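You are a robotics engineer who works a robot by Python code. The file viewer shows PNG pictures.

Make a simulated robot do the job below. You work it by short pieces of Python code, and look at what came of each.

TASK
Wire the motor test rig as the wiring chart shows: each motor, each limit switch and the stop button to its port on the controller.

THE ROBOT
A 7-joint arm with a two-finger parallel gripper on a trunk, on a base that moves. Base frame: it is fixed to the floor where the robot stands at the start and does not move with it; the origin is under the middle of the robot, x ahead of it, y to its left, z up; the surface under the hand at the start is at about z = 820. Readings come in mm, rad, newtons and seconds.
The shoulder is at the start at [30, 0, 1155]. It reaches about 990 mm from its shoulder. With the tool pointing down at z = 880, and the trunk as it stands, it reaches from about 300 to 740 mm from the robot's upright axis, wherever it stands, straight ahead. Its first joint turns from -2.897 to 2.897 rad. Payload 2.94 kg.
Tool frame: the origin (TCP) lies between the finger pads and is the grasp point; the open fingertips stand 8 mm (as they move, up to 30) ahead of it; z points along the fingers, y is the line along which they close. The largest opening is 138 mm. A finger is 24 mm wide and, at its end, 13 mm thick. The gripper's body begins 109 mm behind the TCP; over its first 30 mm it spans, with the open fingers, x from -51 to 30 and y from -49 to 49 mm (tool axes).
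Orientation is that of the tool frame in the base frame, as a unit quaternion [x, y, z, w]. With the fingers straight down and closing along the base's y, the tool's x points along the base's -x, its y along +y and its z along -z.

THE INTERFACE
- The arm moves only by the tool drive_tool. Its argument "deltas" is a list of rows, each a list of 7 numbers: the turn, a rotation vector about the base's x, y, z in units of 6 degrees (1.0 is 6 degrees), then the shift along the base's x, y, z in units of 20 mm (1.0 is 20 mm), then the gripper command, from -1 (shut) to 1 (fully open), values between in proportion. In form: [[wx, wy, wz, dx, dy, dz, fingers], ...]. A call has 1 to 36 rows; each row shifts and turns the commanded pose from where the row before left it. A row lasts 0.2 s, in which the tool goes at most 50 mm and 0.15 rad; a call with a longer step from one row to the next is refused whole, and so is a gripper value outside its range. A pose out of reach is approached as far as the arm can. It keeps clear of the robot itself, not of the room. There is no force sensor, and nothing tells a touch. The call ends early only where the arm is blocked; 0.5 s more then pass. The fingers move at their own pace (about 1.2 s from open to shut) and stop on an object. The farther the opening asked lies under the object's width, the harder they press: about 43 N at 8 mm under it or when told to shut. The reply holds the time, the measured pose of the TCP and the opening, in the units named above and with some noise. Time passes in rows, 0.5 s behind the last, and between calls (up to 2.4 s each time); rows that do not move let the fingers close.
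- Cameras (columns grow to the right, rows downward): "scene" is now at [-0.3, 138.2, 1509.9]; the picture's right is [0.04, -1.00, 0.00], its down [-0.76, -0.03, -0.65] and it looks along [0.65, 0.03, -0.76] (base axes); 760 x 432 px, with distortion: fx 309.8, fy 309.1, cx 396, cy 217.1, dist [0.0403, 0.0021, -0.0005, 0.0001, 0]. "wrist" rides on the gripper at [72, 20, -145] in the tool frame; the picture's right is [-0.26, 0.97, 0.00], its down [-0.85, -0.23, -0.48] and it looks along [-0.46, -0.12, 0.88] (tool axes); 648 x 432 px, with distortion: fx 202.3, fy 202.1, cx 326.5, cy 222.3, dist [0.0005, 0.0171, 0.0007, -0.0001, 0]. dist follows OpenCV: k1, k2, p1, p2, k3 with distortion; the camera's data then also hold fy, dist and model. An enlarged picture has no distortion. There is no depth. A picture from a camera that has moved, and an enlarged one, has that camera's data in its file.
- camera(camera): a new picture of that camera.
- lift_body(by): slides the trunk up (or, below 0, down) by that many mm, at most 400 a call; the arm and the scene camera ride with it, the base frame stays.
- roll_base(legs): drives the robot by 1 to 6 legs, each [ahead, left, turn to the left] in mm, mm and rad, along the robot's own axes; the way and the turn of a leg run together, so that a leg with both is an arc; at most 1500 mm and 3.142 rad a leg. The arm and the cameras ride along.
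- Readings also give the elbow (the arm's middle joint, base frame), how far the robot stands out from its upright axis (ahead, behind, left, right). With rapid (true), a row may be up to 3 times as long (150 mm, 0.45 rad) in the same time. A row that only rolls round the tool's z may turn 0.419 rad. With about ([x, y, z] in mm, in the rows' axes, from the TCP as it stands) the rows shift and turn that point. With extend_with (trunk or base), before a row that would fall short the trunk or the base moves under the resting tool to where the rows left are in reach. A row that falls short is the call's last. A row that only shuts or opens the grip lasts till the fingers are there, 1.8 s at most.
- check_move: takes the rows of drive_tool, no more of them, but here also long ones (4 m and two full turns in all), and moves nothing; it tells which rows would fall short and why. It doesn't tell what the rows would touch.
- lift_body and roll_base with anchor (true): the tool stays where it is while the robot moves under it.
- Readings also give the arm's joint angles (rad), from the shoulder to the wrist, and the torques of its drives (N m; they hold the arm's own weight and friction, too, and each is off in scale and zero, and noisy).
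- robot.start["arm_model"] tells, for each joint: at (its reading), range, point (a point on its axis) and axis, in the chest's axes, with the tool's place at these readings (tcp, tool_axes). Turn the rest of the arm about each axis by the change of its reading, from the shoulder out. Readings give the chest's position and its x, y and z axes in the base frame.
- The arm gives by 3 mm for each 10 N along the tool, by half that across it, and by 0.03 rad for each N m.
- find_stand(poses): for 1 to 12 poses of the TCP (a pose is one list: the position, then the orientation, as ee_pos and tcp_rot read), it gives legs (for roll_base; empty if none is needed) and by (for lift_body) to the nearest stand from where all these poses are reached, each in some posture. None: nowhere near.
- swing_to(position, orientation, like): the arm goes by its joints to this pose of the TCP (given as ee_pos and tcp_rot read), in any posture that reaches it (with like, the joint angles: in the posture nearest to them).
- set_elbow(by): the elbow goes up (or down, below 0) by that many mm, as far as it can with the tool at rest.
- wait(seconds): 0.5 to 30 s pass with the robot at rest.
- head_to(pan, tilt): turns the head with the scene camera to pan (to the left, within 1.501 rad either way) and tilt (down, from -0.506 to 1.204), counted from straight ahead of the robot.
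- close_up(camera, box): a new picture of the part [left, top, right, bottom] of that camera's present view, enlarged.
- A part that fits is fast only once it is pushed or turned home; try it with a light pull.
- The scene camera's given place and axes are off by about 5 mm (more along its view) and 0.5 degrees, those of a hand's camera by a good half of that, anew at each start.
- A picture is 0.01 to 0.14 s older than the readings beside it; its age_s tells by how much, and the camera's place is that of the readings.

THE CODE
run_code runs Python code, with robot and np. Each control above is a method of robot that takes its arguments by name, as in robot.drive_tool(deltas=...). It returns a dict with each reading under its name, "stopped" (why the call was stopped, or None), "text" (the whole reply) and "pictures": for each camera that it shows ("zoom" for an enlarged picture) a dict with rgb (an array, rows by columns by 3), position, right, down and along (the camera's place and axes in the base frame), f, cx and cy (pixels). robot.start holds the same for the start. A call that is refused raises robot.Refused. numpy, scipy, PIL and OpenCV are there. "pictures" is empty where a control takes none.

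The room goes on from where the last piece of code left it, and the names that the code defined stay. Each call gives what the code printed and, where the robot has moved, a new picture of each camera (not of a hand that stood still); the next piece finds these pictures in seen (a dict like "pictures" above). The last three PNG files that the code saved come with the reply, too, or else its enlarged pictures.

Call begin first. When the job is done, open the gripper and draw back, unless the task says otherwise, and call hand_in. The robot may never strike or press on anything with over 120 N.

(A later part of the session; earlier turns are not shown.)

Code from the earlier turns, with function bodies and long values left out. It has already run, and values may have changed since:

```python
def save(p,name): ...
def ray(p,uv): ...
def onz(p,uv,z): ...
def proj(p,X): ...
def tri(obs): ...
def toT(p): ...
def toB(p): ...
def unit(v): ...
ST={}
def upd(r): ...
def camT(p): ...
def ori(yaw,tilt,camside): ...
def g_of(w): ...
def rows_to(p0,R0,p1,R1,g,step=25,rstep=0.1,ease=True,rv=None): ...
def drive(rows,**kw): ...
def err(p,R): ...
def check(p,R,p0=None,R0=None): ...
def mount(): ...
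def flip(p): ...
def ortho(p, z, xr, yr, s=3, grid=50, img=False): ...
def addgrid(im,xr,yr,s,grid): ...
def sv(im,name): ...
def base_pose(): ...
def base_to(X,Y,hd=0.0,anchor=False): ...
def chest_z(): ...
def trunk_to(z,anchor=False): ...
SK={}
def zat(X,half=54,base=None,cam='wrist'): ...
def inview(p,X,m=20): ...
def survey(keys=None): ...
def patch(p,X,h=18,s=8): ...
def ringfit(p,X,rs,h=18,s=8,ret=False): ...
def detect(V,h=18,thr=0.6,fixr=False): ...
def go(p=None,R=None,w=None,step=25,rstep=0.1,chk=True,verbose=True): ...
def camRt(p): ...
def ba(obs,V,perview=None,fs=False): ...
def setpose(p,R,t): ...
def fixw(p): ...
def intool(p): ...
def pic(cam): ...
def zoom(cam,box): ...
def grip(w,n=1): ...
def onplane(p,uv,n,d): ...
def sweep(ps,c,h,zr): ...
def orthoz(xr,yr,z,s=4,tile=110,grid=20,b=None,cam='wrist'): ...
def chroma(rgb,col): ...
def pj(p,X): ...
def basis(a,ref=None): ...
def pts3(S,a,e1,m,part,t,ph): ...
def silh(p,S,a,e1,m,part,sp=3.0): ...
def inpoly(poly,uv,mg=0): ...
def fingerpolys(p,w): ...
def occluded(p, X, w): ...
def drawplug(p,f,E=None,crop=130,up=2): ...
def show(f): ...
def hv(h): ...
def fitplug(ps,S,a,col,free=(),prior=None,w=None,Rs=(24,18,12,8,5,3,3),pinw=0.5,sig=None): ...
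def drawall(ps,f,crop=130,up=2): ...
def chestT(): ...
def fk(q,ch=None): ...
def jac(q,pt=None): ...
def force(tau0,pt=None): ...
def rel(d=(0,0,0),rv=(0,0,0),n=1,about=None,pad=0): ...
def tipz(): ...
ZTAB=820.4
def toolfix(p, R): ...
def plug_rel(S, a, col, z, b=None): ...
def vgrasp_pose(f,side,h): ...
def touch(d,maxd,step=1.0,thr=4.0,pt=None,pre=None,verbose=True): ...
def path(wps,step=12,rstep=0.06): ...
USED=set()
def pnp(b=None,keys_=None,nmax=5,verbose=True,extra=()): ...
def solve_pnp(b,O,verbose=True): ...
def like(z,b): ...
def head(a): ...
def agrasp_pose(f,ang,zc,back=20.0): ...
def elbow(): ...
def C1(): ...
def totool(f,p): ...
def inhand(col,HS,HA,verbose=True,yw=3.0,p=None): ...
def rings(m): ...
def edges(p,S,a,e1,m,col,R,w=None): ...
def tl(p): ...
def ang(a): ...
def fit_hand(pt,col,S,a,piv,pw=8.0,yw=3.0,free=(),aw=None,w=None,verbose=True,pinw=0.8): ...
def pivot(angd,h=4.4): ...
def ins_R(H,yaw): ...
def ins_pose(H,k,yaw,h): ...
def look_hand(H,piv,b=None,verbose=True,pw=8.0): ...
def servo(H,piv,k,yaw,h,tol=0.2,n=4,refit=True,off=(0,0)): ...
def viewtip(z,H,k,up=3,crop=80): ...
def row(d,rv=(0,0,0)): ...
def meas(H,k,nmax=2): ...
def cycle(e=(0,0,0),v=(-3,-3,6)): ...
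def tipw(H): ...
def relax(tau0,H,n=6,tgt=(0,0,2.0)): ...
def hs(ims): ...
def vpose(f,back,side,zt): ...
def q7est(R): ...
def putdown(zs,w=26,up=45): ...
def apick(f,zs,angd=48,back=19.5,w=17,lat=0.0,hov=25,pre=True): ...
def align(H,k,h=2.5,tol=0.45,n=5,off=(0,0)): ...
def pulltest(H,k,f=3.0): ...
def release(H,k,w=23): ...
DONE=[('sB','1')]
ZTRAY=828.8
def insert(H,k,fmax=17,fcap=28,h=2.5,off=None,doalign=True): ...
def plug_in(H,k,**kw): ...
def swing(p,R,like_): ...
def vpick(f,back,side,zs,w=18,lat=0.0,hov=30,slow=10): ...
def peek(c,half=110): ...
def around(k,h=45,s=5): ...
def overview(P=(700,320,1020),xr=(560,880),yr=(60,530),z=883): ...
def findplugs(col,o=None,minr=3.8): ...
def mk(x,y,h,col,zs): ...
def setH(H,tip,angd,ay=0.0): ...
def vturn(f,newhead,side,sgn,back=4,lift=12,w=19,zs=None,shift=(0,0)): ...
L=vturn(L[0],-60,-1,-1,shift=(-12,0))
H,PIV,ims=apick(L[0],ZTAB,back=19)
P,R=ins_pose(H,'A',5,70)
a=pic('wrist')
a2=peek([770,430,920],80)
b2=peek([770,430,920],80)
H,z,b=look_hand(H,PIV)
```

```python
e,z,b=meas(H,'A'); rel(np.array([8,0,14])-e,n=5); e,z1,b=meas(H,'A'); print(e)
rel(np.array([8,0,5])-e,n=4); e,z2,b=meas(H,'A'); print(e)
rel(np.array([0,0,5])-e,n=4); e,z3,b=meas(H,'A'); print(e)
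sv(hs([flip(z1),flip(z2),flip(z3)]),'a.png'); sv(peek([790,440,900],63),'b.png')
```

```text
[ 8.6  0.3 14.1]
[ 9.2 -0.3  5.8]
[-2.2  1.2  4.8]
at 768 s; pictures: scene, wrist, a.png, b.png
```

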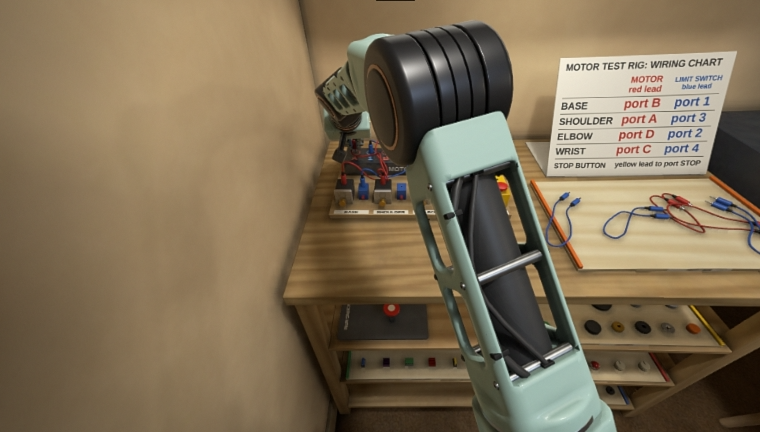

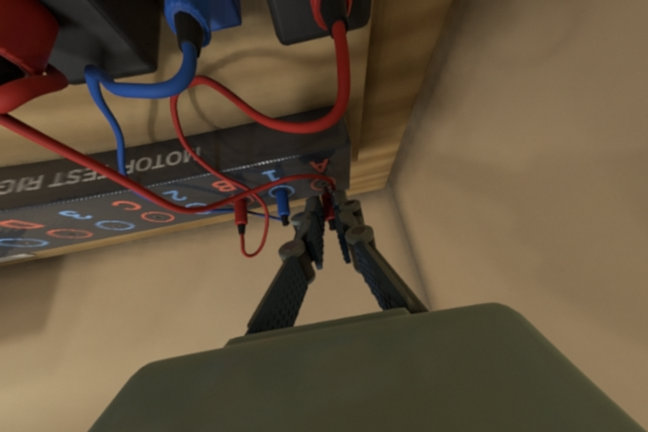

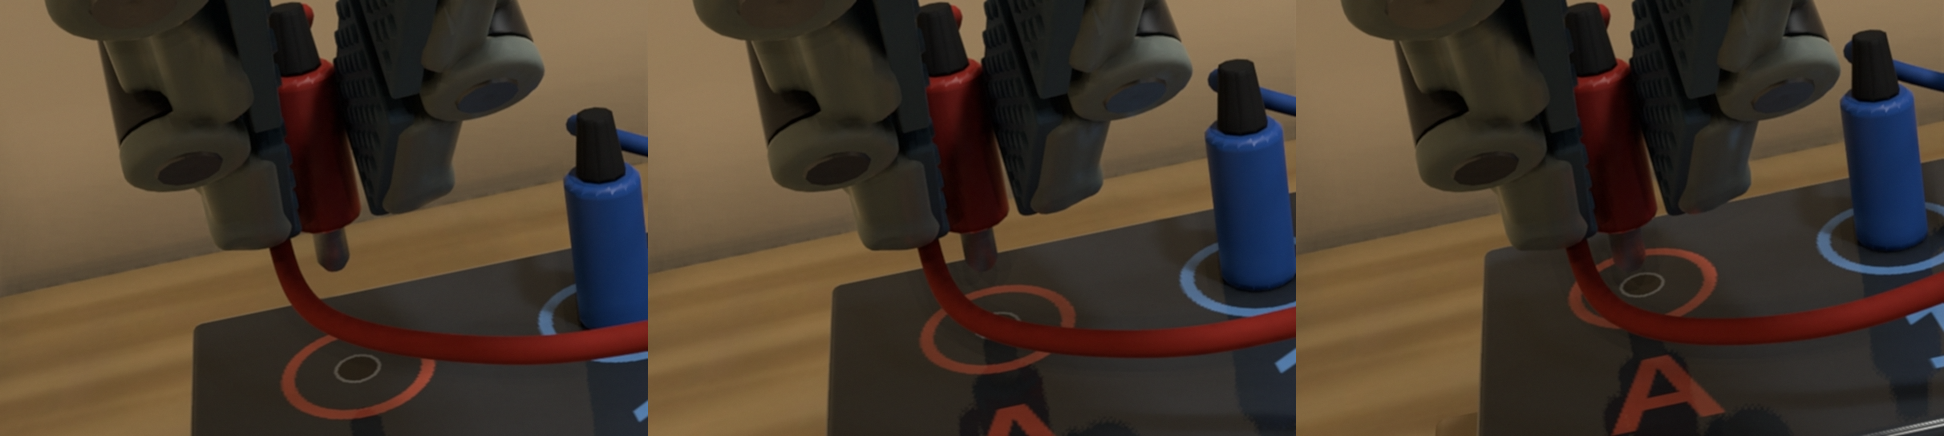

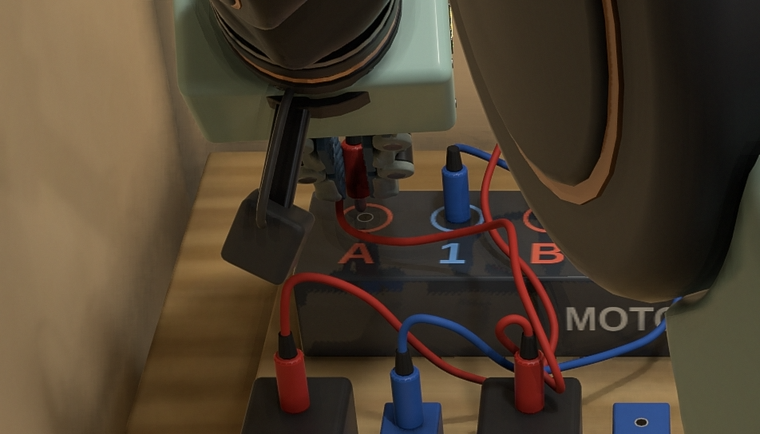

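```python
ok=plug_in(H,'A',fcap=21)
sv(flip(zat(SK['A']+[0,0,12])),'b.png')
```

```text
align [0.79, -0.38, 2.01] 4
align [0.43, -0.67, 2.63] 4
align [0.62, 0.61, 2.77] 4
align [0.89, -1.03, 2.85] 3
align [-0.59, 0.92, 2.28] 3
(1.1 -0.5 0.5|-0 0 -0) (0.8 -0.1 -0.2|1 1 -1) (0.8 -0.2 -1.2|0 0 2) (0.7 -0.1 -1.9|-0 -0 3) (0.6 -0.1 -2.7|1 0 3) (1.0 -0.3 -3.7|-1 -1 5) (0.8 -0.2 -3.8|0 -0 5) (0.8 -0.1 -4.2|-1 -1 7) (0.3 0.2 -4.2|-1 -1 8) (0.3 0.1 -4.7|0 -0 10) (0.4 0.1 -5.2|-3 -1 12) (0.6 -0.1 -5.7|-2 -0 13) (0.9 -0.2 -9.7|0 1 10) (0.9 -0.2 -9.8|-1 -0 12) (1.0 -0.2 -9.8|1 1 13) (1.3 -0.4 -10.0|-2 -1 16) (0.3 0.3 -9.3|0 0 17) (0.6 0.1 -9.5|-3 -1 20)
seated
pull [np.float64(15.2), np.float64(13.0), np.float64(8.8), np.float64(6.1), np.float64(1.5), np.float64(0.8), np.float64(-0.2), np.float64(-1.7), np.float64(-1.6), np.float64(-4.5)] depth -9.52 -> -9.75
holds True
at 786 s; pictures: scene, wrist, a.png, b.png
```

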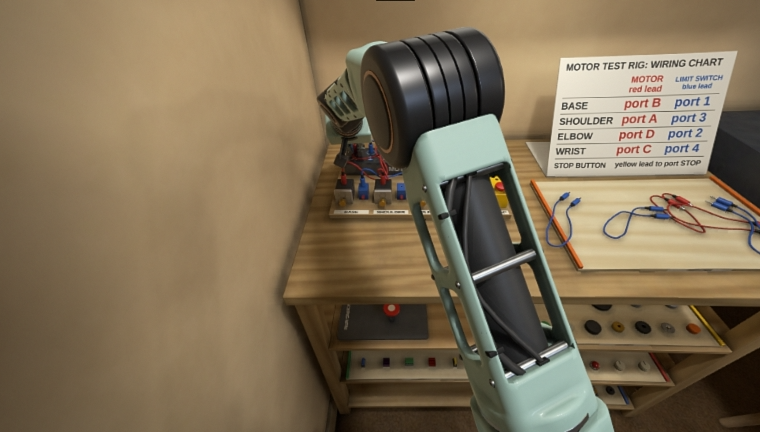

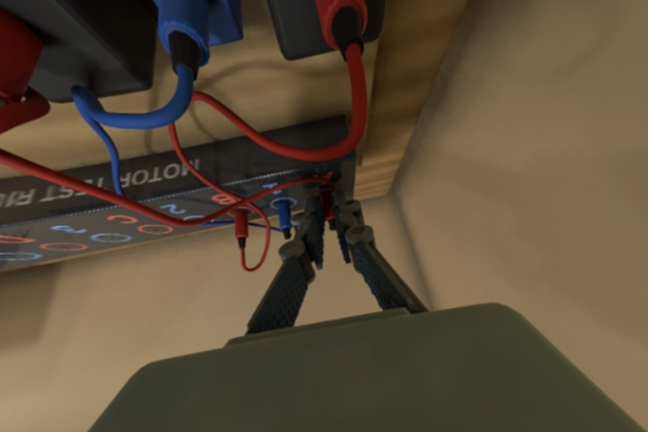

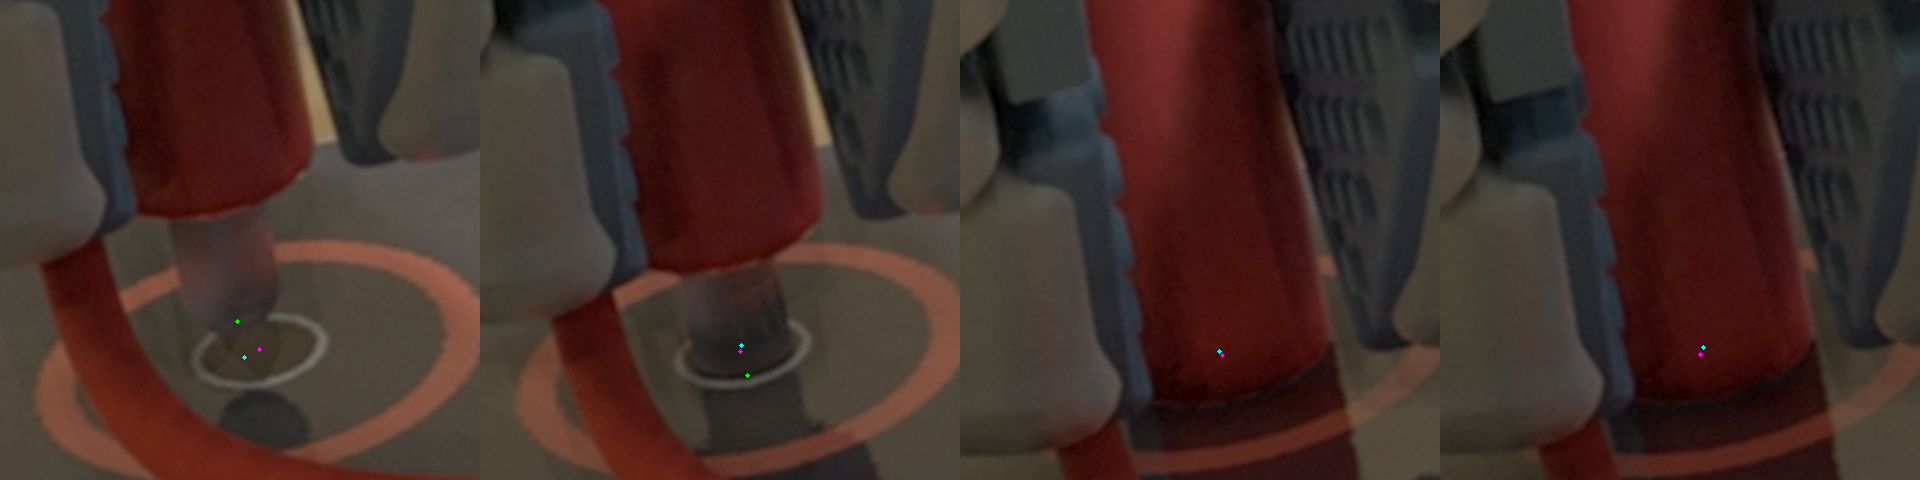

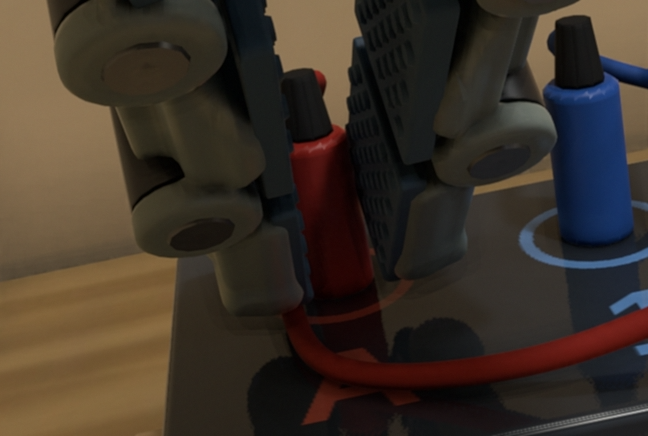

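```python
def align(H,k,h=2.5,tol=0.5,n=5,off=(0,0)):
    e,z,b=meas(H,k); t=np.array([off[0],off[1],h]); rel(t-e,n=3,pad=1)
    for i in range(n):
        e,z,b=meas(H,k); print('align',np.round(e,2).tolist(),b.get('pnp'))
        if np.linalg.norm((e-t)[:2])<tol+0.06*i and e[2]>0.8: break
        if i<n-1: cycle((t-e)*(0.7 if i==0 else 0.45),v=(-2,-2,4))
    return e,z
def seat(k,col,b=None):
    b=b or pnp(verbose=False); z=like(zat(SK[k]+[0,0,13],base=b),b)
    f=fitplug([z],SK[k].copy(),[0,0,-1.],col,prior=lambda S_,a_:[*((S_-SK[k])[:2]*10),*(a_[:2]*200)],pinw=0,w=ST['w'],Rs=(8,5,3,3))
    print('seat',k,'gap',round(f['S'][2]-SK[k][2],2),'dxy',np.round((f['S']-SK[k])[:2],2).tolist(),'n',f['n'],'med',round(f['med'],2),'pnp',b.get('pnp'))
    return drawall([z],dict(f,S=f['S']),crop=108)[::-1,::-1]
def release(H,k,w=20,also=()):
    relax(ST['tau0'],H); grip(w); USED.add(k); d=-ST['R'][:,2]
    z1=zat(SK[k]+[0,0,15])
    rel(d*30,n=5); w1=pic('wrist')
    rel(d*25+[0,0,20],n=6); ims=[seat(k,H['col'])]+[seat(kk,c) for kk,c in also]
    rel(d*15+[0,0,15],n=3)
    return [flip(z1)]+ims+([flip(w1)] if not also else [])
ims=release(H,'A',also=[('1','b'),('B','r')]); sv(hs(ims),'a.png'); DONE.append(('mS','A'))
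go([700,400,1040],ori(5,30,-1),step=15)
trunk_to(1120,anchor=True)
sv(overview((720,320,1030)),'b.png')
```

```text
relaxed [ 1.6 -0.3  0.5]
width 19.7
seat A gap -0.34 dxy [0.04, 0.01] n 125 med 1.24 pnp 6
seat 1 gap -1.27 dxy [0.0, -0.08] n 79 med 0.72 pnp 6
seat B gap -1.12 dxy [0.01, -0.03] n 109 med 1.02 pnp 6
at [ 699.2  399.9 1039.6] err [0.8 0.1 0.4] [-0.2  0.  -0.1] w 19.7 q [-0.33, 0.38, 0.05, 1.37, -0.2, 0.9, 0.37]
chest 1119.6 tcp [ 699.4  400.7 1038.7]
at [ 718.6  318.5 1031.2] err [ 1.4  1.5 -1.2] [-0.2  0.1  0.2] w 137.7 q [-0.13, 0.91, 0.11, 0.79, -0.08, 1.48, 0.22]
at 798 s; pictures: scene, wrist, a.png, b.png
```

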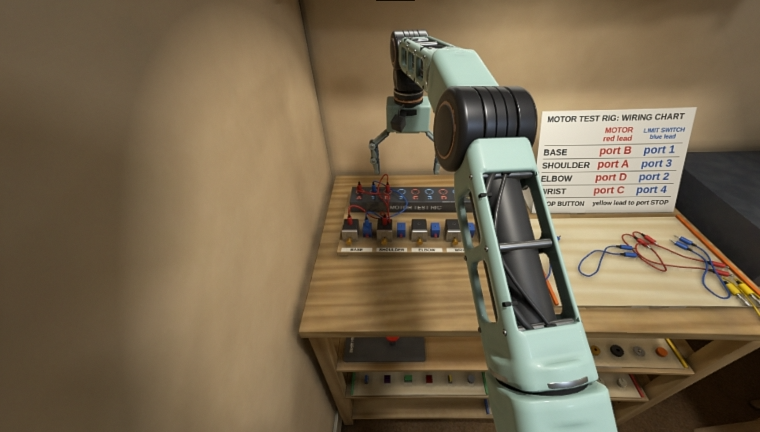

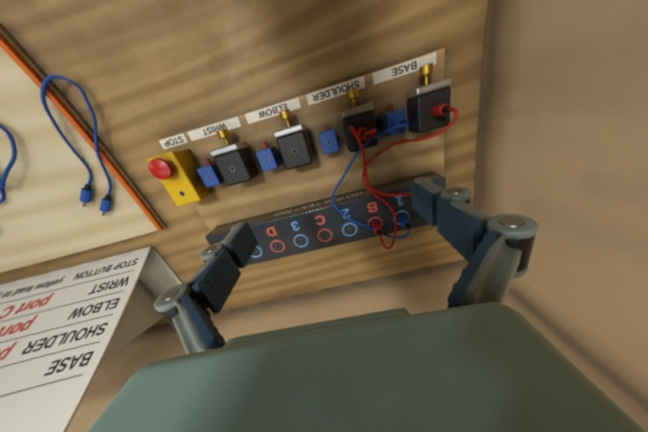

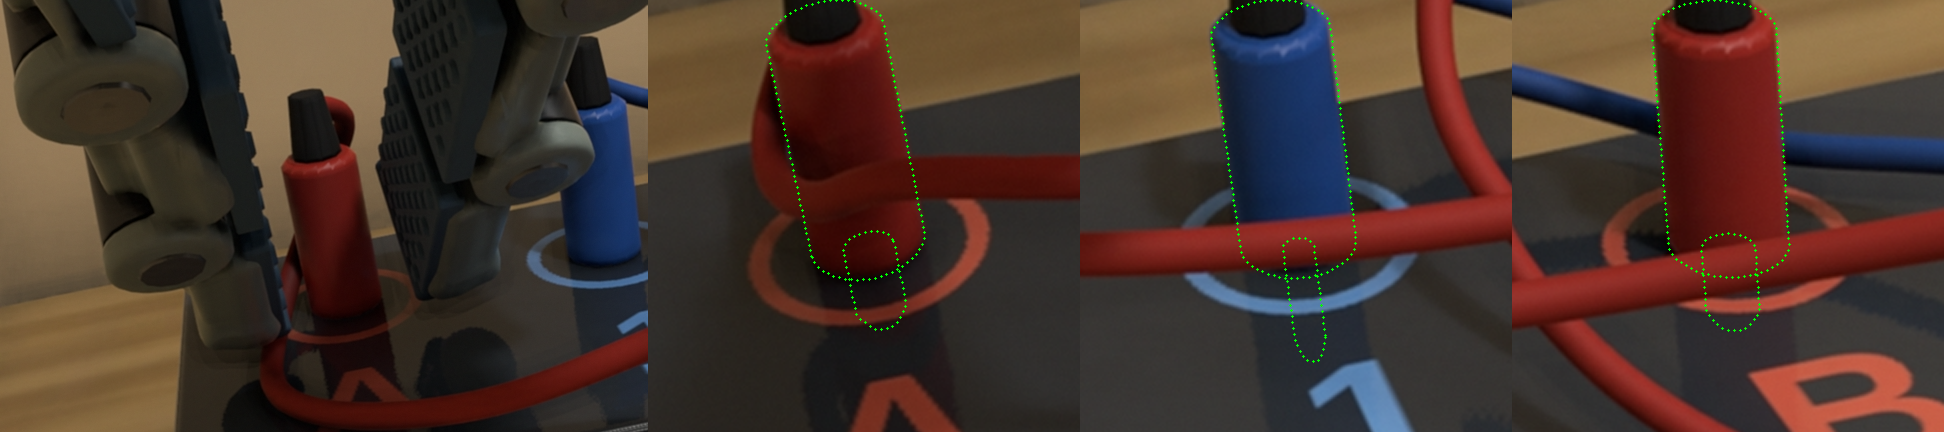

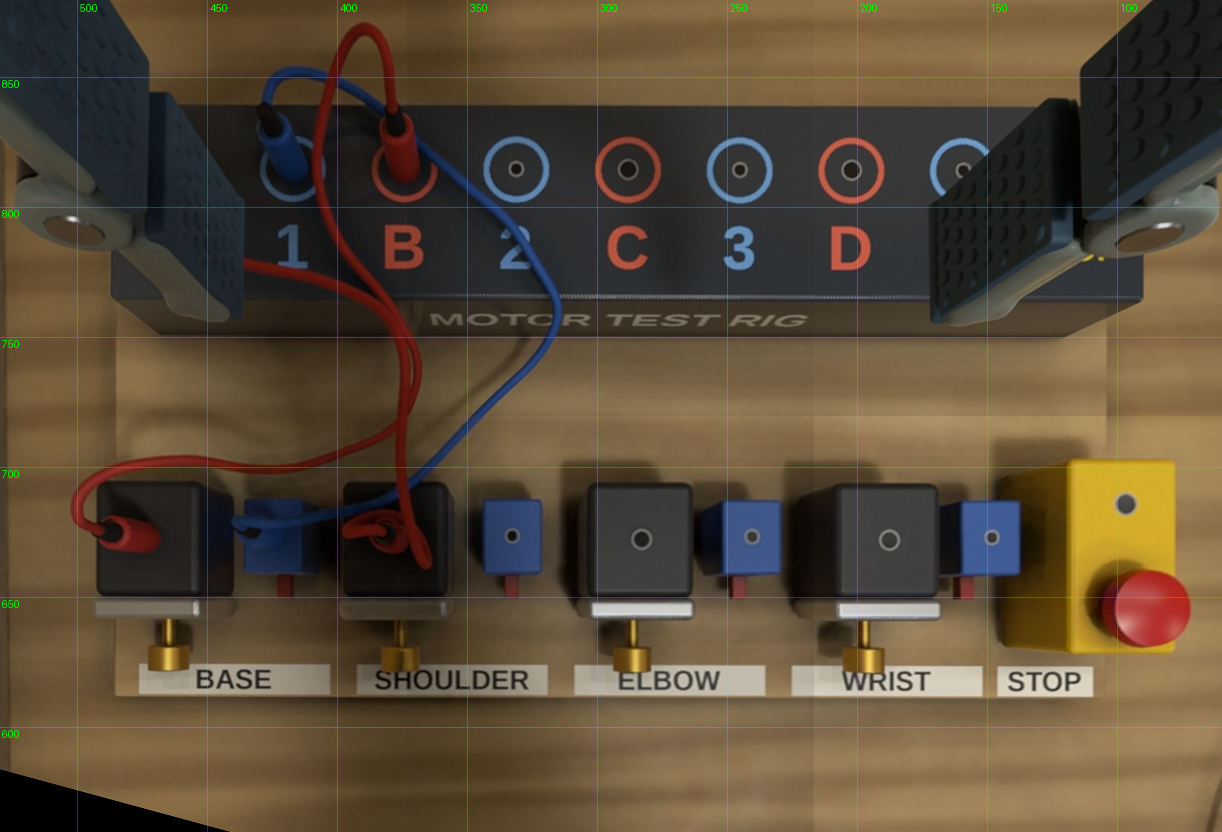

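```python
go([560,190,1040],ori(0,0,-1),w=100)
base_to(50,-170)
trunk_to(1170)
upd(robot.head_to(pan=-0.25,tilt=0.75))
go([620,-400,950],ori(-10,-5,-1),w=138); print(elbow())
b=pic('wrist'); sv(orthoz((380,720),(-520,-280),834.8,s=3.2,tile=120,grid=50,b=b),'a.png'); L=findplugs('b')
```

```text
at [ 560.2  191.3 1039.7] err [-0.2 -1.3  0.3] [ 0.2 -0.2 -0. ] w 99.6 q [0.09, 0.35, 0.09, 1.72, -0.04, 1.08, 0.01]
base (array([  48.3, -176.8]), -0.009000000000000008) tcp [ 559.  -189.6 1039.5]
chest 1170.4 tcp [ 558.4 -189.7 1090.7]
at [ 621.1 -400.5  949.1] err [-1.1  0.5  0.9] [-0.1  0.1 -0.1] w 137.6 q [0.37, 0.86, -0.01, 1.28, -0.01, 1.09, -0.21]
[ 354.3 -284.  1377.7]
plug 0 [ 653.7 -440.8] head 37.1 area 335 len 26.5
plug 1 [ 636.8 -418.5] head 37.7 area 324 len 26.4
at 810 s; pictures: scene, wrist, a.png
```

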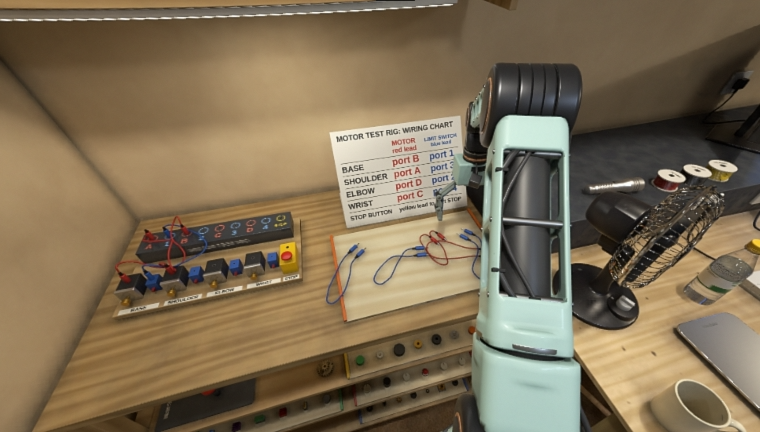

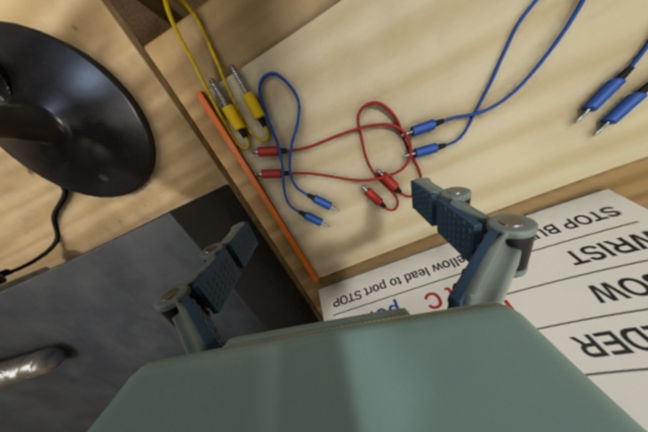

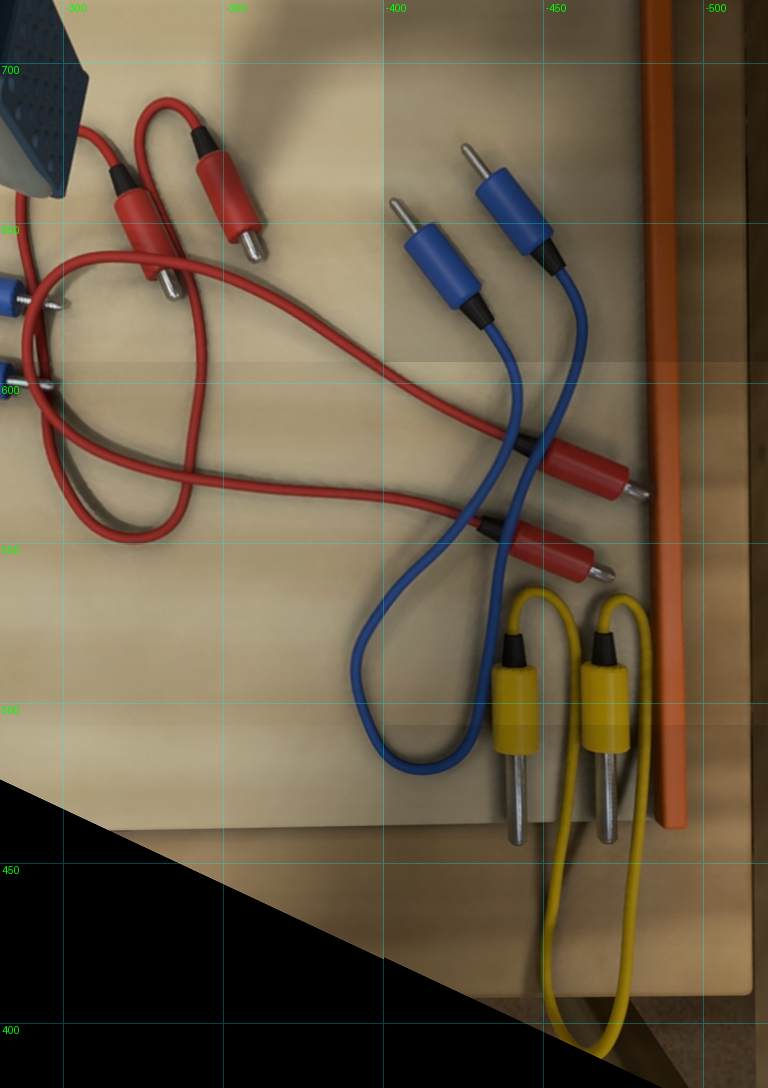

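```python
f,p1,p2=vpick(L[1],12,-1,ZTRAY,w=16,lat=1.0)
R=ST['R'].copy()
path([([625,-415,960],R),([580,-410,1100],R)],step=8); a=pic('wrist')
path([([560,-400,1200],ori(20,0,-1)),([530,-370,1270],ori(0,0,-1))],step=8); b=pic('wrist')
z=zoom('wrist',[200,100,440,260])
sv(hs([p2['rgb'],a['rgb'],z['rgb']]),'a.png')
```

```text
at [ 635.7 -416.7  916.5] err [ 1.9 -1.2 -1.2] [0.2 0.  0.2] w 16.6 q [0.5, 0.9, 0.17, 1.31, -0.17, 0.94, -0.96]
S [647.17, -409.8, 834.74] a [0.787, 0.617, 0.0] head 38.1 n 145 med 0.89 {'rb': 5.95, 'Lb': 26.1, 'rp': 1.6, 'Lp': 13.9, 'ct': 2.5, 'rt': 0.9, 'rr': 3.7}
corr [-0.7  1.5  0.6] [-0.4  0.1  0.3]
touch [(1.0, -0.7, 836.4), (2.0, -0.8, 834.8), (3.0, -0.0, 835.3), (4.0, -0.8, 832.8), (5.0, -0.6, 832.4), (6.0, 2.4, 832.4), (7.0, 4.4, 832.3)]
contact height 3.5
width 12.0
at [ 584.2 -408.3 1101.4] err [-4.2 -1.7 -1.4] [-0.1  0.1 -0. ] w 11.9 q [0.56, 0.55, 0.21, 1.39, -0.12, 1.22, -1.02]
at [ 527.4 -370.  1268.9] err [ 2.6 -0.   1.1] [ 0.3 -0.2  0.5] w 12.2 q [0.48, 0.3, 0.1, 1.27, -0.04, 1.58, -0.38]
at 834 s; pictures: scene, wrist, a.png
```

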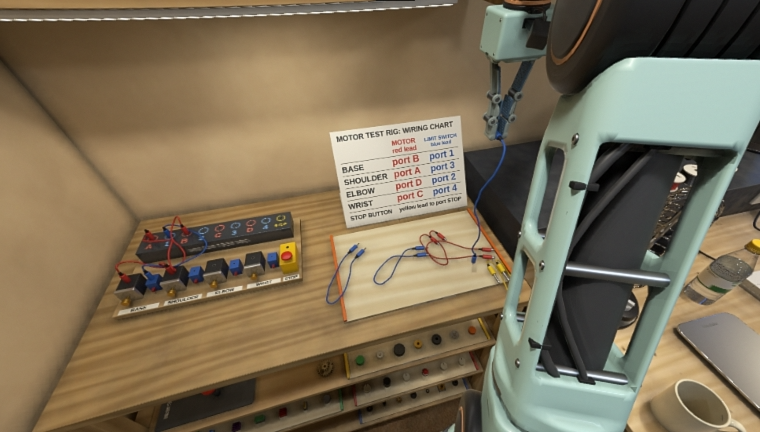

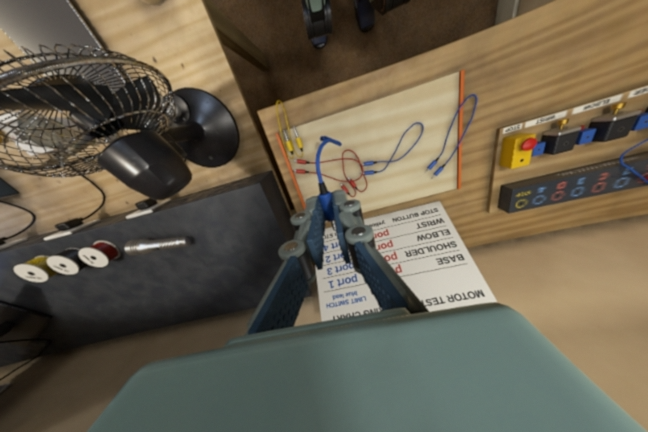

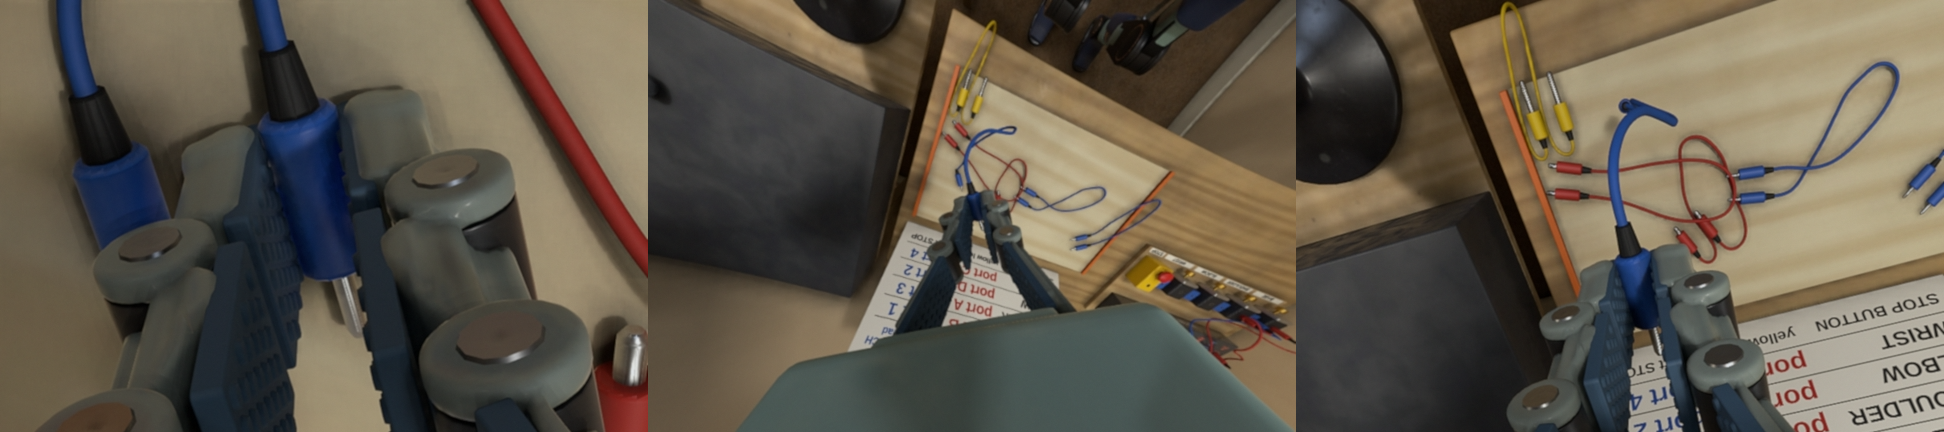

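```python
base_to(30,170)
upd(robot.head_to(pan=0.0,tilt=0.75))
path([([530,420,1260],ori(0,0,-1))],step=10); upd(robot.wait(seconds=2)); print(elbow())
a=peek([490,400,900],110)
path([([530,420,1200],ori(-10,0,-1)),([520,360,1130],ori(-40,0,-1)),([500,260,1020],ori(-70,0,-1)),([490,160,920],ori(-85,0,-1)),([490,140,870],ori(-85,0,-1))],step=8,rstep=0.06); print(elbow())
zz=putdown(ZTAB,up=70)
go([520,280,1000],ori(-10,-5,-1),w=130)
b=pic('wrist'); sv(orthoz((400,620),(60,520),826.4,s=3,tile=150,grid=50,b=b),'a.png'); L=findplugs('b'); sv(a,'b.png')
```

```text
base (array([ 33.5, 173.1]), -0.0020000000000000018) tcp [ 509.6  -17.2 1269.1]
at [ 528.3  421.1 1260.3] err [ 1.7 -1.1 -0.3] [-0.1 -0.2 -0. ] w 11.6 q [-0.26, 0.44, 0.36, 1.1, -0.15, 1.62, 0.58]
[ 233.7  234.9 1480.8]
at [488.1 141.7 868.6] err [ 1.9 -1.7  1.4] [ 0.2 -0.1 -0. ] w 12.1 q [0.06, 0.64, -0.02, 2.04, 0.01, 0.46, 1.4]
[ 303.6  159.9 1439.6]
touch [(1.0, 0.0, 826.5), (2.0, -0.1, 825.5), (3.0, -0.1, 825.3), (4.0, -0.3, 824.0), (5.0, -1.7, 822.1), (6.0, 4.0, 822.1)]
width 25.9
at [ 519.8  279.8 1000.4] err [ 0.2  0.2 -0.4] [-0.1  0.2  0.1] w 129.7 q [0.07, 0.52, 0.36, 1.77, -0.17, 0.96, 0.52]
plug 0 [590.9  68.5] head -6.5 area 224 len 30.0
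plug 1 [489.1 145.1] head -61.6 area 312 len 26.6
plug 2 [433.2 436.6] head -68.4 area 326 len 27.6
at 877 s; pictures: scene, wrist, a.png, b.png
```

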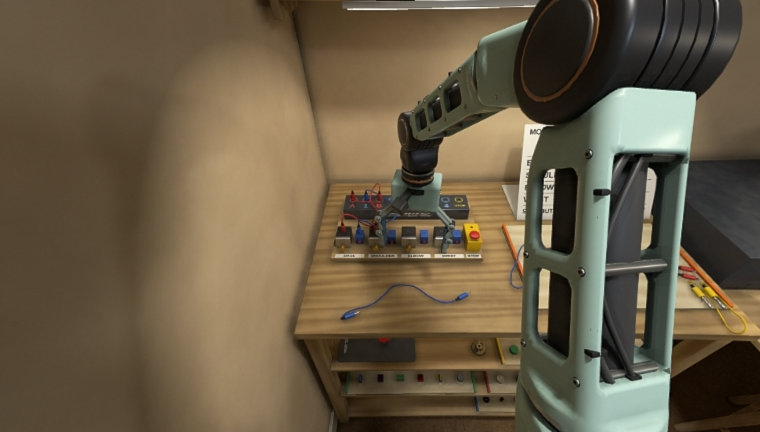

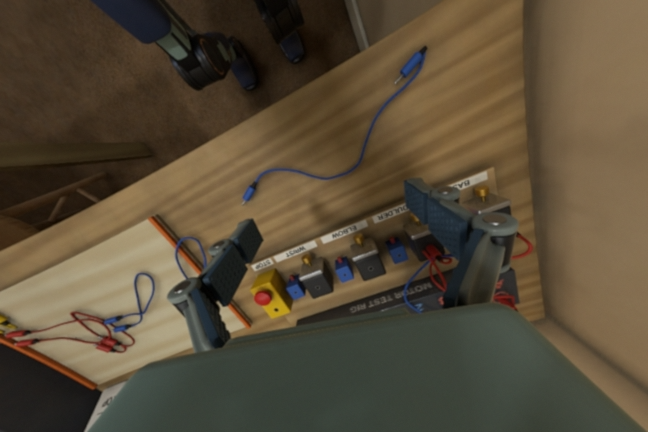

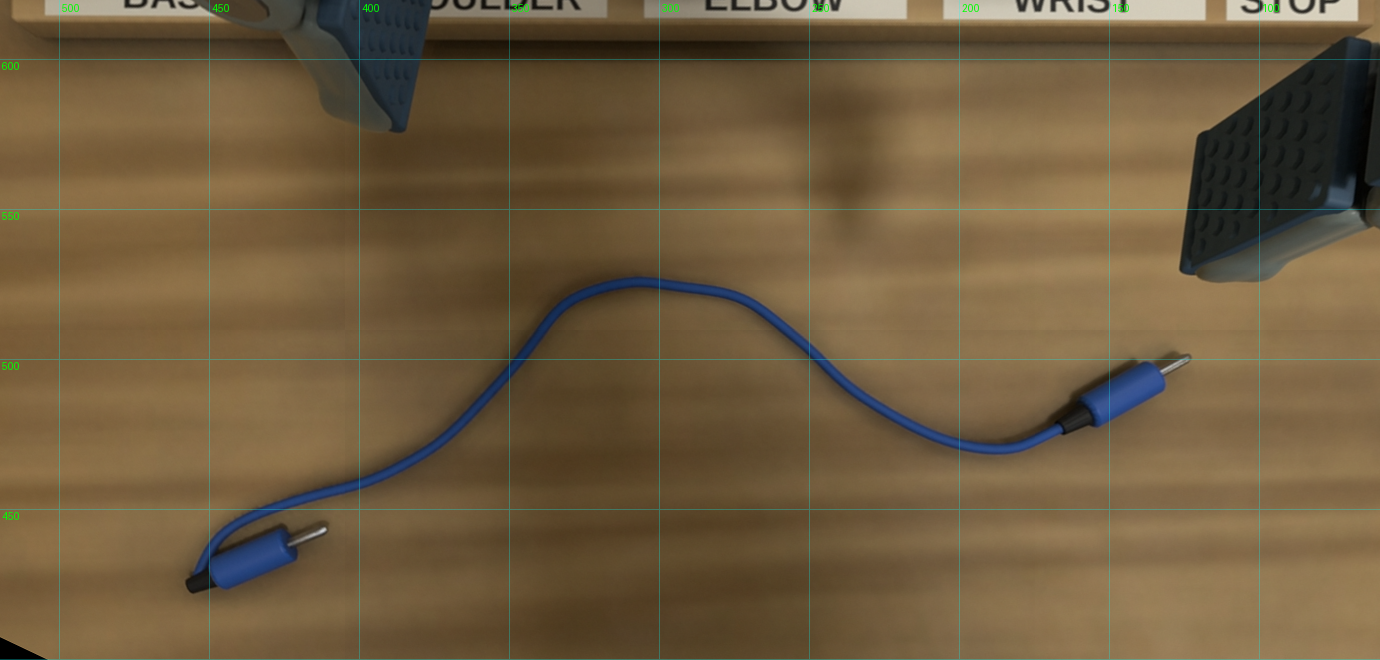

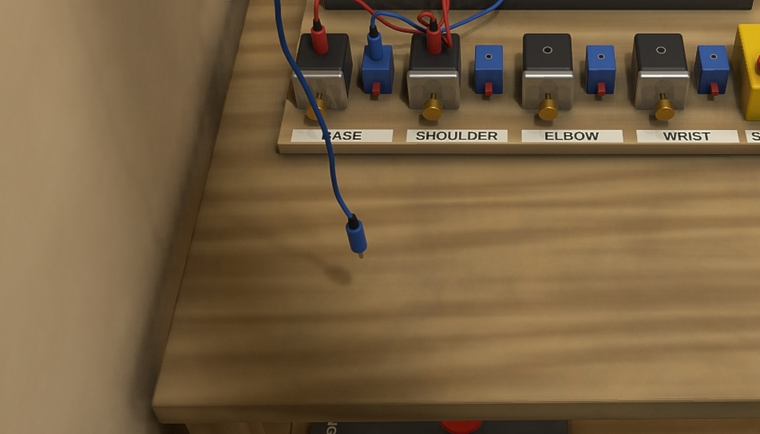

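```python
base_to(-50,150,anchor=True)
trunk_to(1100,anchor=True)
go([490,200,980],ori(60,-5,-1),w=22)
go([480,180,950],ori(118,-20,-1))
H,PIV,ims=apick(L[1],ZTAB)
sv(hs(ims),'a.png')
path([([520,190,950],ori(105,-25,-1)),([560,220,1000],ori(55,0,-1)),([610,235,1000],ori(0,35,-1))],step=10,rstep=0.07); print(elbow())
trunk_to(950,anchor=True)
P,R=ins_pose(H,'sE',0,50); go(P,R,step=10,rstep=0.06); print(elbow())
H,z,b=servo(H,PIV,'sE',0,15,tol=1.5,n=1)
sv(hs([flip(b),flip(z),drawall([tl(z)],H,crop=108)[::-1,::-1]]),'b.png'); sv(peek([620,300,880],100),'c.png')
```

```text
base (array([-57.3, 151.6]), -0.006000000000000005) tcp [ 517.5  278.8 1000.3]
chest 1102.7 tcp [ 517.9  279.2 1001.7]
at [489.  199.9 977.7] err [1.  0.1 2.3] [-0.1  0.1  0.2] w 21.5 q [0.28, 0.59, 0.59, 1.57, -0.41, 1.16, -0.63]
at [479.3 180.7 951.3] err [ 0.7 -0.7 -1.3] [-0.1  0.  -0.5] w 21.5 q [0.27, 0.53, 0.65, 1.84, -0.82, 0.98, -1.26]
at [481.6 159.8 911.9] err [-1.2  1.3  0.1] [0.1 0.1 0.1] w 22.3 q [-0.09, 0.67, 0.42, 1.96, -1.35, 1.14, -0.64]
elbow [ 220.7  187.4 1364.3]
S [493.58, 134.52, 826.35] a [0.485, -0.875, -0.0] head -61.0 n 134 med 0.79 {'rb': 5.95, 'Lb': 26.1, 'rp': 1.6, 'Lp': 13.9, 'ct': 2.5, 'rt': 0.9, 'rr': 3.7}
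corr [-1.2  1.1  1.4] [ 0.2 -0.1  0.7]
S [494.23, 133.93, 826.34] a [0.482, -0.876, -0.001] head -61.2 n 154 med 0.26 {'rb': 5.95, 'Lb': 26.1, 'rp': 1.6, 'Lp': 13.9, 'ct': 2.5, 'rt': 0.9, 'rr': 3.7}
corr [ 0.2 -0.8  0.8] [ 0.2 -0.   0.6]
touch [(1.0, 0.9, 826.7), (2.0, 0.9, 826.2), (3.0, 0.5, 824.4), (4.0, 0.5, 823.7), (5.0, 0.1, 822.1), (6.0, -0.7, 822.1), (7.0, 3.2, 821.6)]
width 12.1
contact height 0.58 table-based S [3.72, -0.14, 38.82] ang 41.9
hand S [4.05, -0.13, 37.88] ang 41.81 ay -1.97 tip [13.32, -0.6, 48.23] pivoff 0.02 back 19.2 n 111 med 0.54 {}
hand S [4.05, -0.09, 37.94] ang 41.73 ay -1.86 tip [13.3, -0.54, 48.31] pivoff 0.04 back 19.2 n 116 med 0.51 {}
at [ 611.2  234.6 1002.3] err [-1.2  0.4 -2.3] [0.1 0.3 0. ] w 12.1 q [-0.05, 0.45, 0.16, 1.78, -0.52, 0.35, 0.6]
[ 161.8  167.8 1407. ]
chest 953.5 tcp [ 611.4  235.2 1002. ]
at [653.4 236.8 963.9] err [-0.3 -0.1  2.3] [ 0.3 -0.4 -0.1] w 12.1 q [0.04, 0.4, 0.26, 1.58, -0.44, 0.49, 0.49]
[ 146.   155.8 1272.3]
servo e [0.62, 0.37, -33.09] rv [-0.2, -1.8, -0.1] ang 43.2 tip [13.75, -0.33, 47.56] pnp 7 med 0.45
servo e [0.65, -0.06, -0.09] rv [0.0, 0.1, -0.1] ang 43.2 tip [13.8, -0.46, 47.61] pnp 5 med 0.48
at 916 s; pictures: scene, wrist, a.png, b.png, c.png
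```

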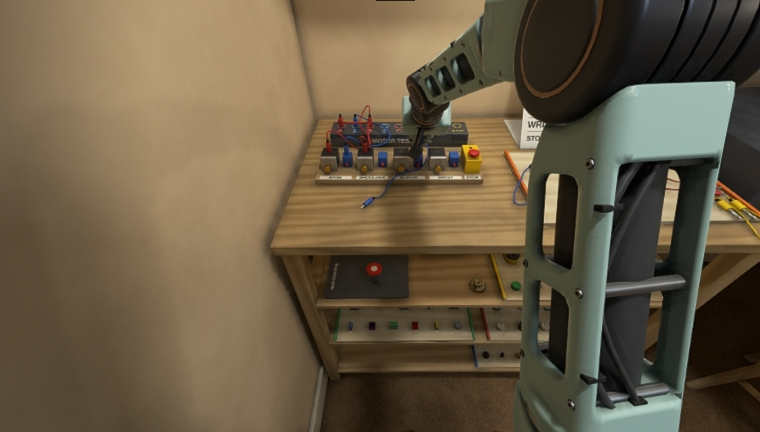

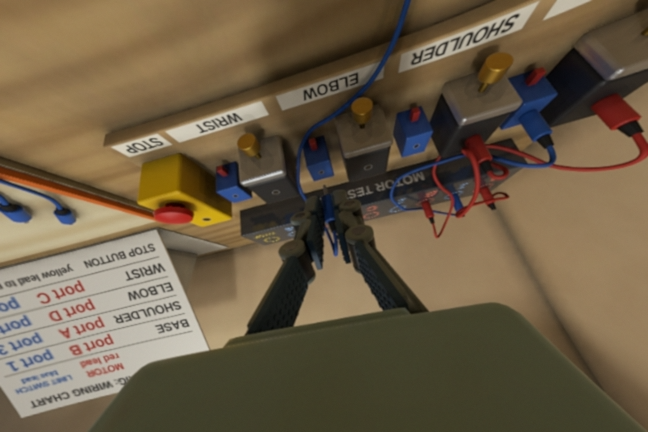

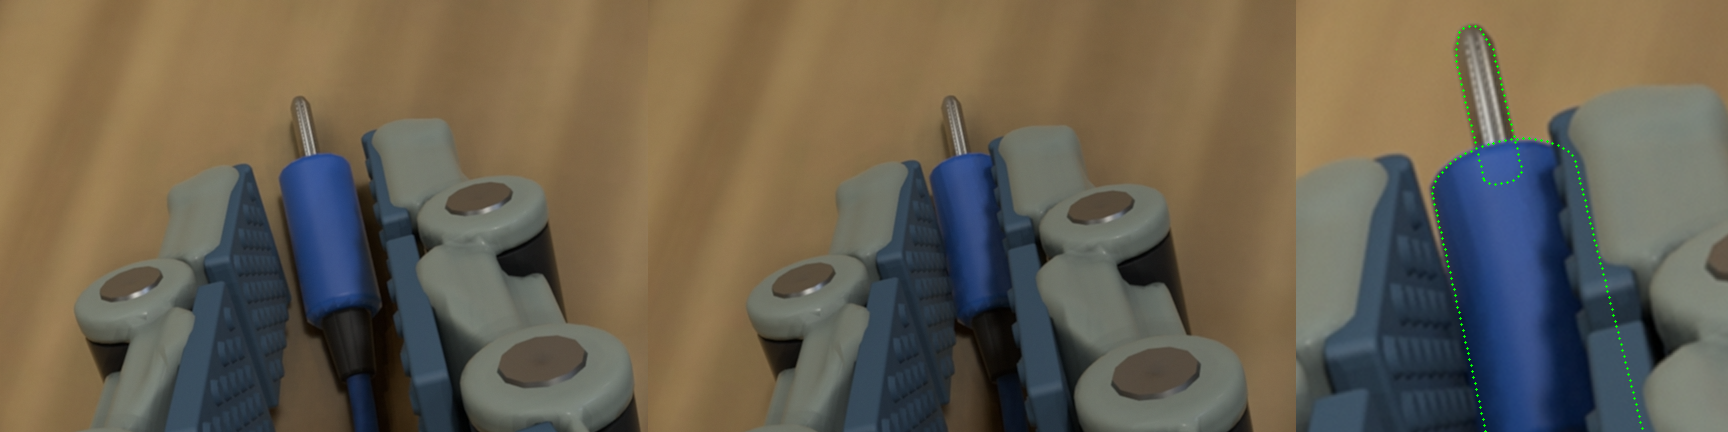

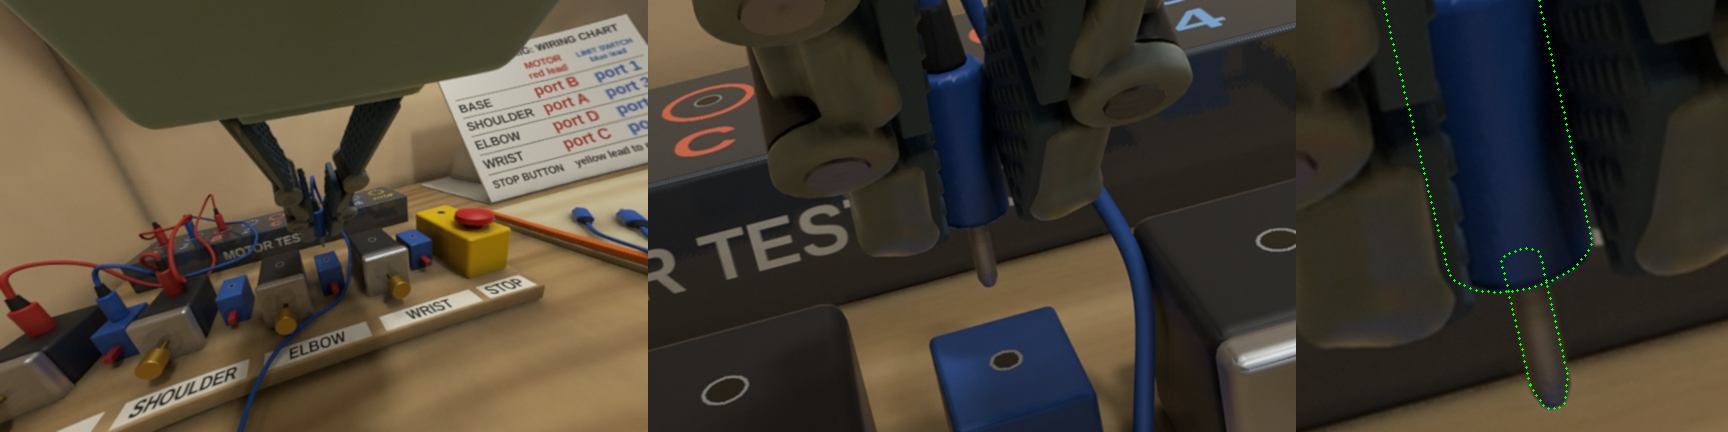

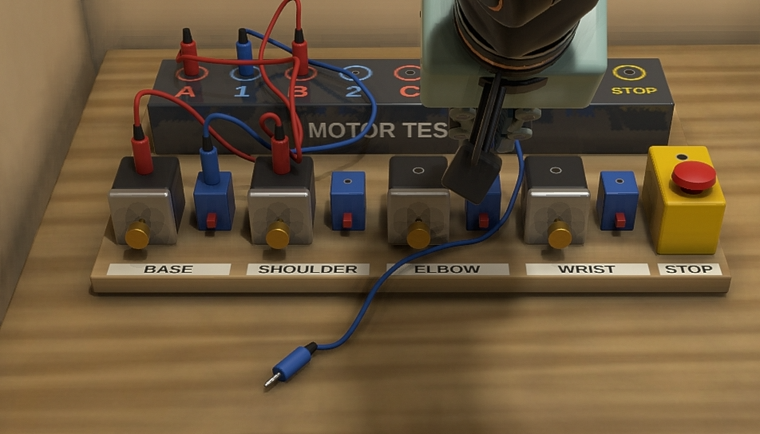

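```python
def after_front(col,P,xr=(420,700),yr=(80,450)):
    go([560,P[1],1040],ori(0,15,-1),step=15)
    trunk_to(1100,anchor=True)
    go(P,ori(0,-10,-1),w=130)
    b=pnp(); sv(orthoz(xr,yr,826.4,s=3,tile=140,grid=50,b=b),'c.png'); return findplugs(col)
ok=plug_in(H,'sE',fcap=24)
if ok:
    ims=release(H,'sE'); sv(hs(ims),'b.png')
    L=after_front('b',[530,330,960],yr=(180,480))
```

```text
align [1.46, -0.36, 2.2] 5
align [0.16, 0.21, 3.31] 5
(0.2 0.2 2.3|1 -0 -0) (0.3 0.1 0.0|2 0 -1) (0.4 0.0 -1.1|1 -0 0) (0.6 -0.2 -2.9|1 -0 0) (0.6 -0.2 -4.0|3 0 1) (0.6 -0.2 -4.5|3 -0 2) (0.7 -0.2 -5.3|0 -0 4) (0.7 -0.2 -7.9|-1 -1 3) (0.6 -0.2 -8.2|2 -1 3) (0.6 -0.2 -8.5|-1 -1 6) (0.7 -0.2 -9.1|-1 -1 7) (0.8 -0.2 -9.5|-1 -1 8) (0.9 -0.2 -10.0|1 -0 9) (0.8 -0.2 -10.2|-1 1 10) (1.1 -0.3 -13.5|2 -0 8) (1.1 -0.4 -14.5|0 -0 8) (1.2 -0.4 -14.6|-2 0 11) (1.2 -0.4 -14.5|1 -1 12) (1.3 -0.4 -14.6|-4 -1 15) (1.5 -0.4 -14.6|-2 -1 17)
seated
pull [np.float64(12.1), np.float64(8.7), np.float64(6.1), np.float64(2.9), np.float64(0.6), np.float64(-0.9), np.float64(-3.4)] depth -14.59 -> -14.6
holds True
relaxed [0.9 0.9 0.2]
width 19.7
seat sE gap -0.23 dxy [0.04, -0.17] n 113 med 1.23 pnp 6
at [ 560.2  330.7 1040.5] err [-0.2 -0.7 -0.5] [-0.2 -0.2 -0.3] w 19.7 q [-0.12, 0.5, 0.37, 1.05, -0.28, 1.38, 0.44]
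chest 1098.0 tcp [ 560.3  331.9 1038.9]
at [529.6 328.9 961.6] err [ 0.4  1.1 -1.6] [-0.   0.5 -0.1] w 129.9 q [-0.1, 0.84, 0.36, 1.11, -0.21, 1.39, 0.41]
pnp ['sS'] dt [-0.23, -0.34, -0.16] dr [-0.01, 0.01, -0.01] res 0.01 tp-ee [-0.2, -0.2, -0.3]
plug 0 [692.6 468.4] head -110.2 area 251 len 16.2
plug 1 [532.7 368.3] head 144.5 area 308 len 26.2
at 944 s; pictures: scene, wrist, a.png, b.png, c.png
```

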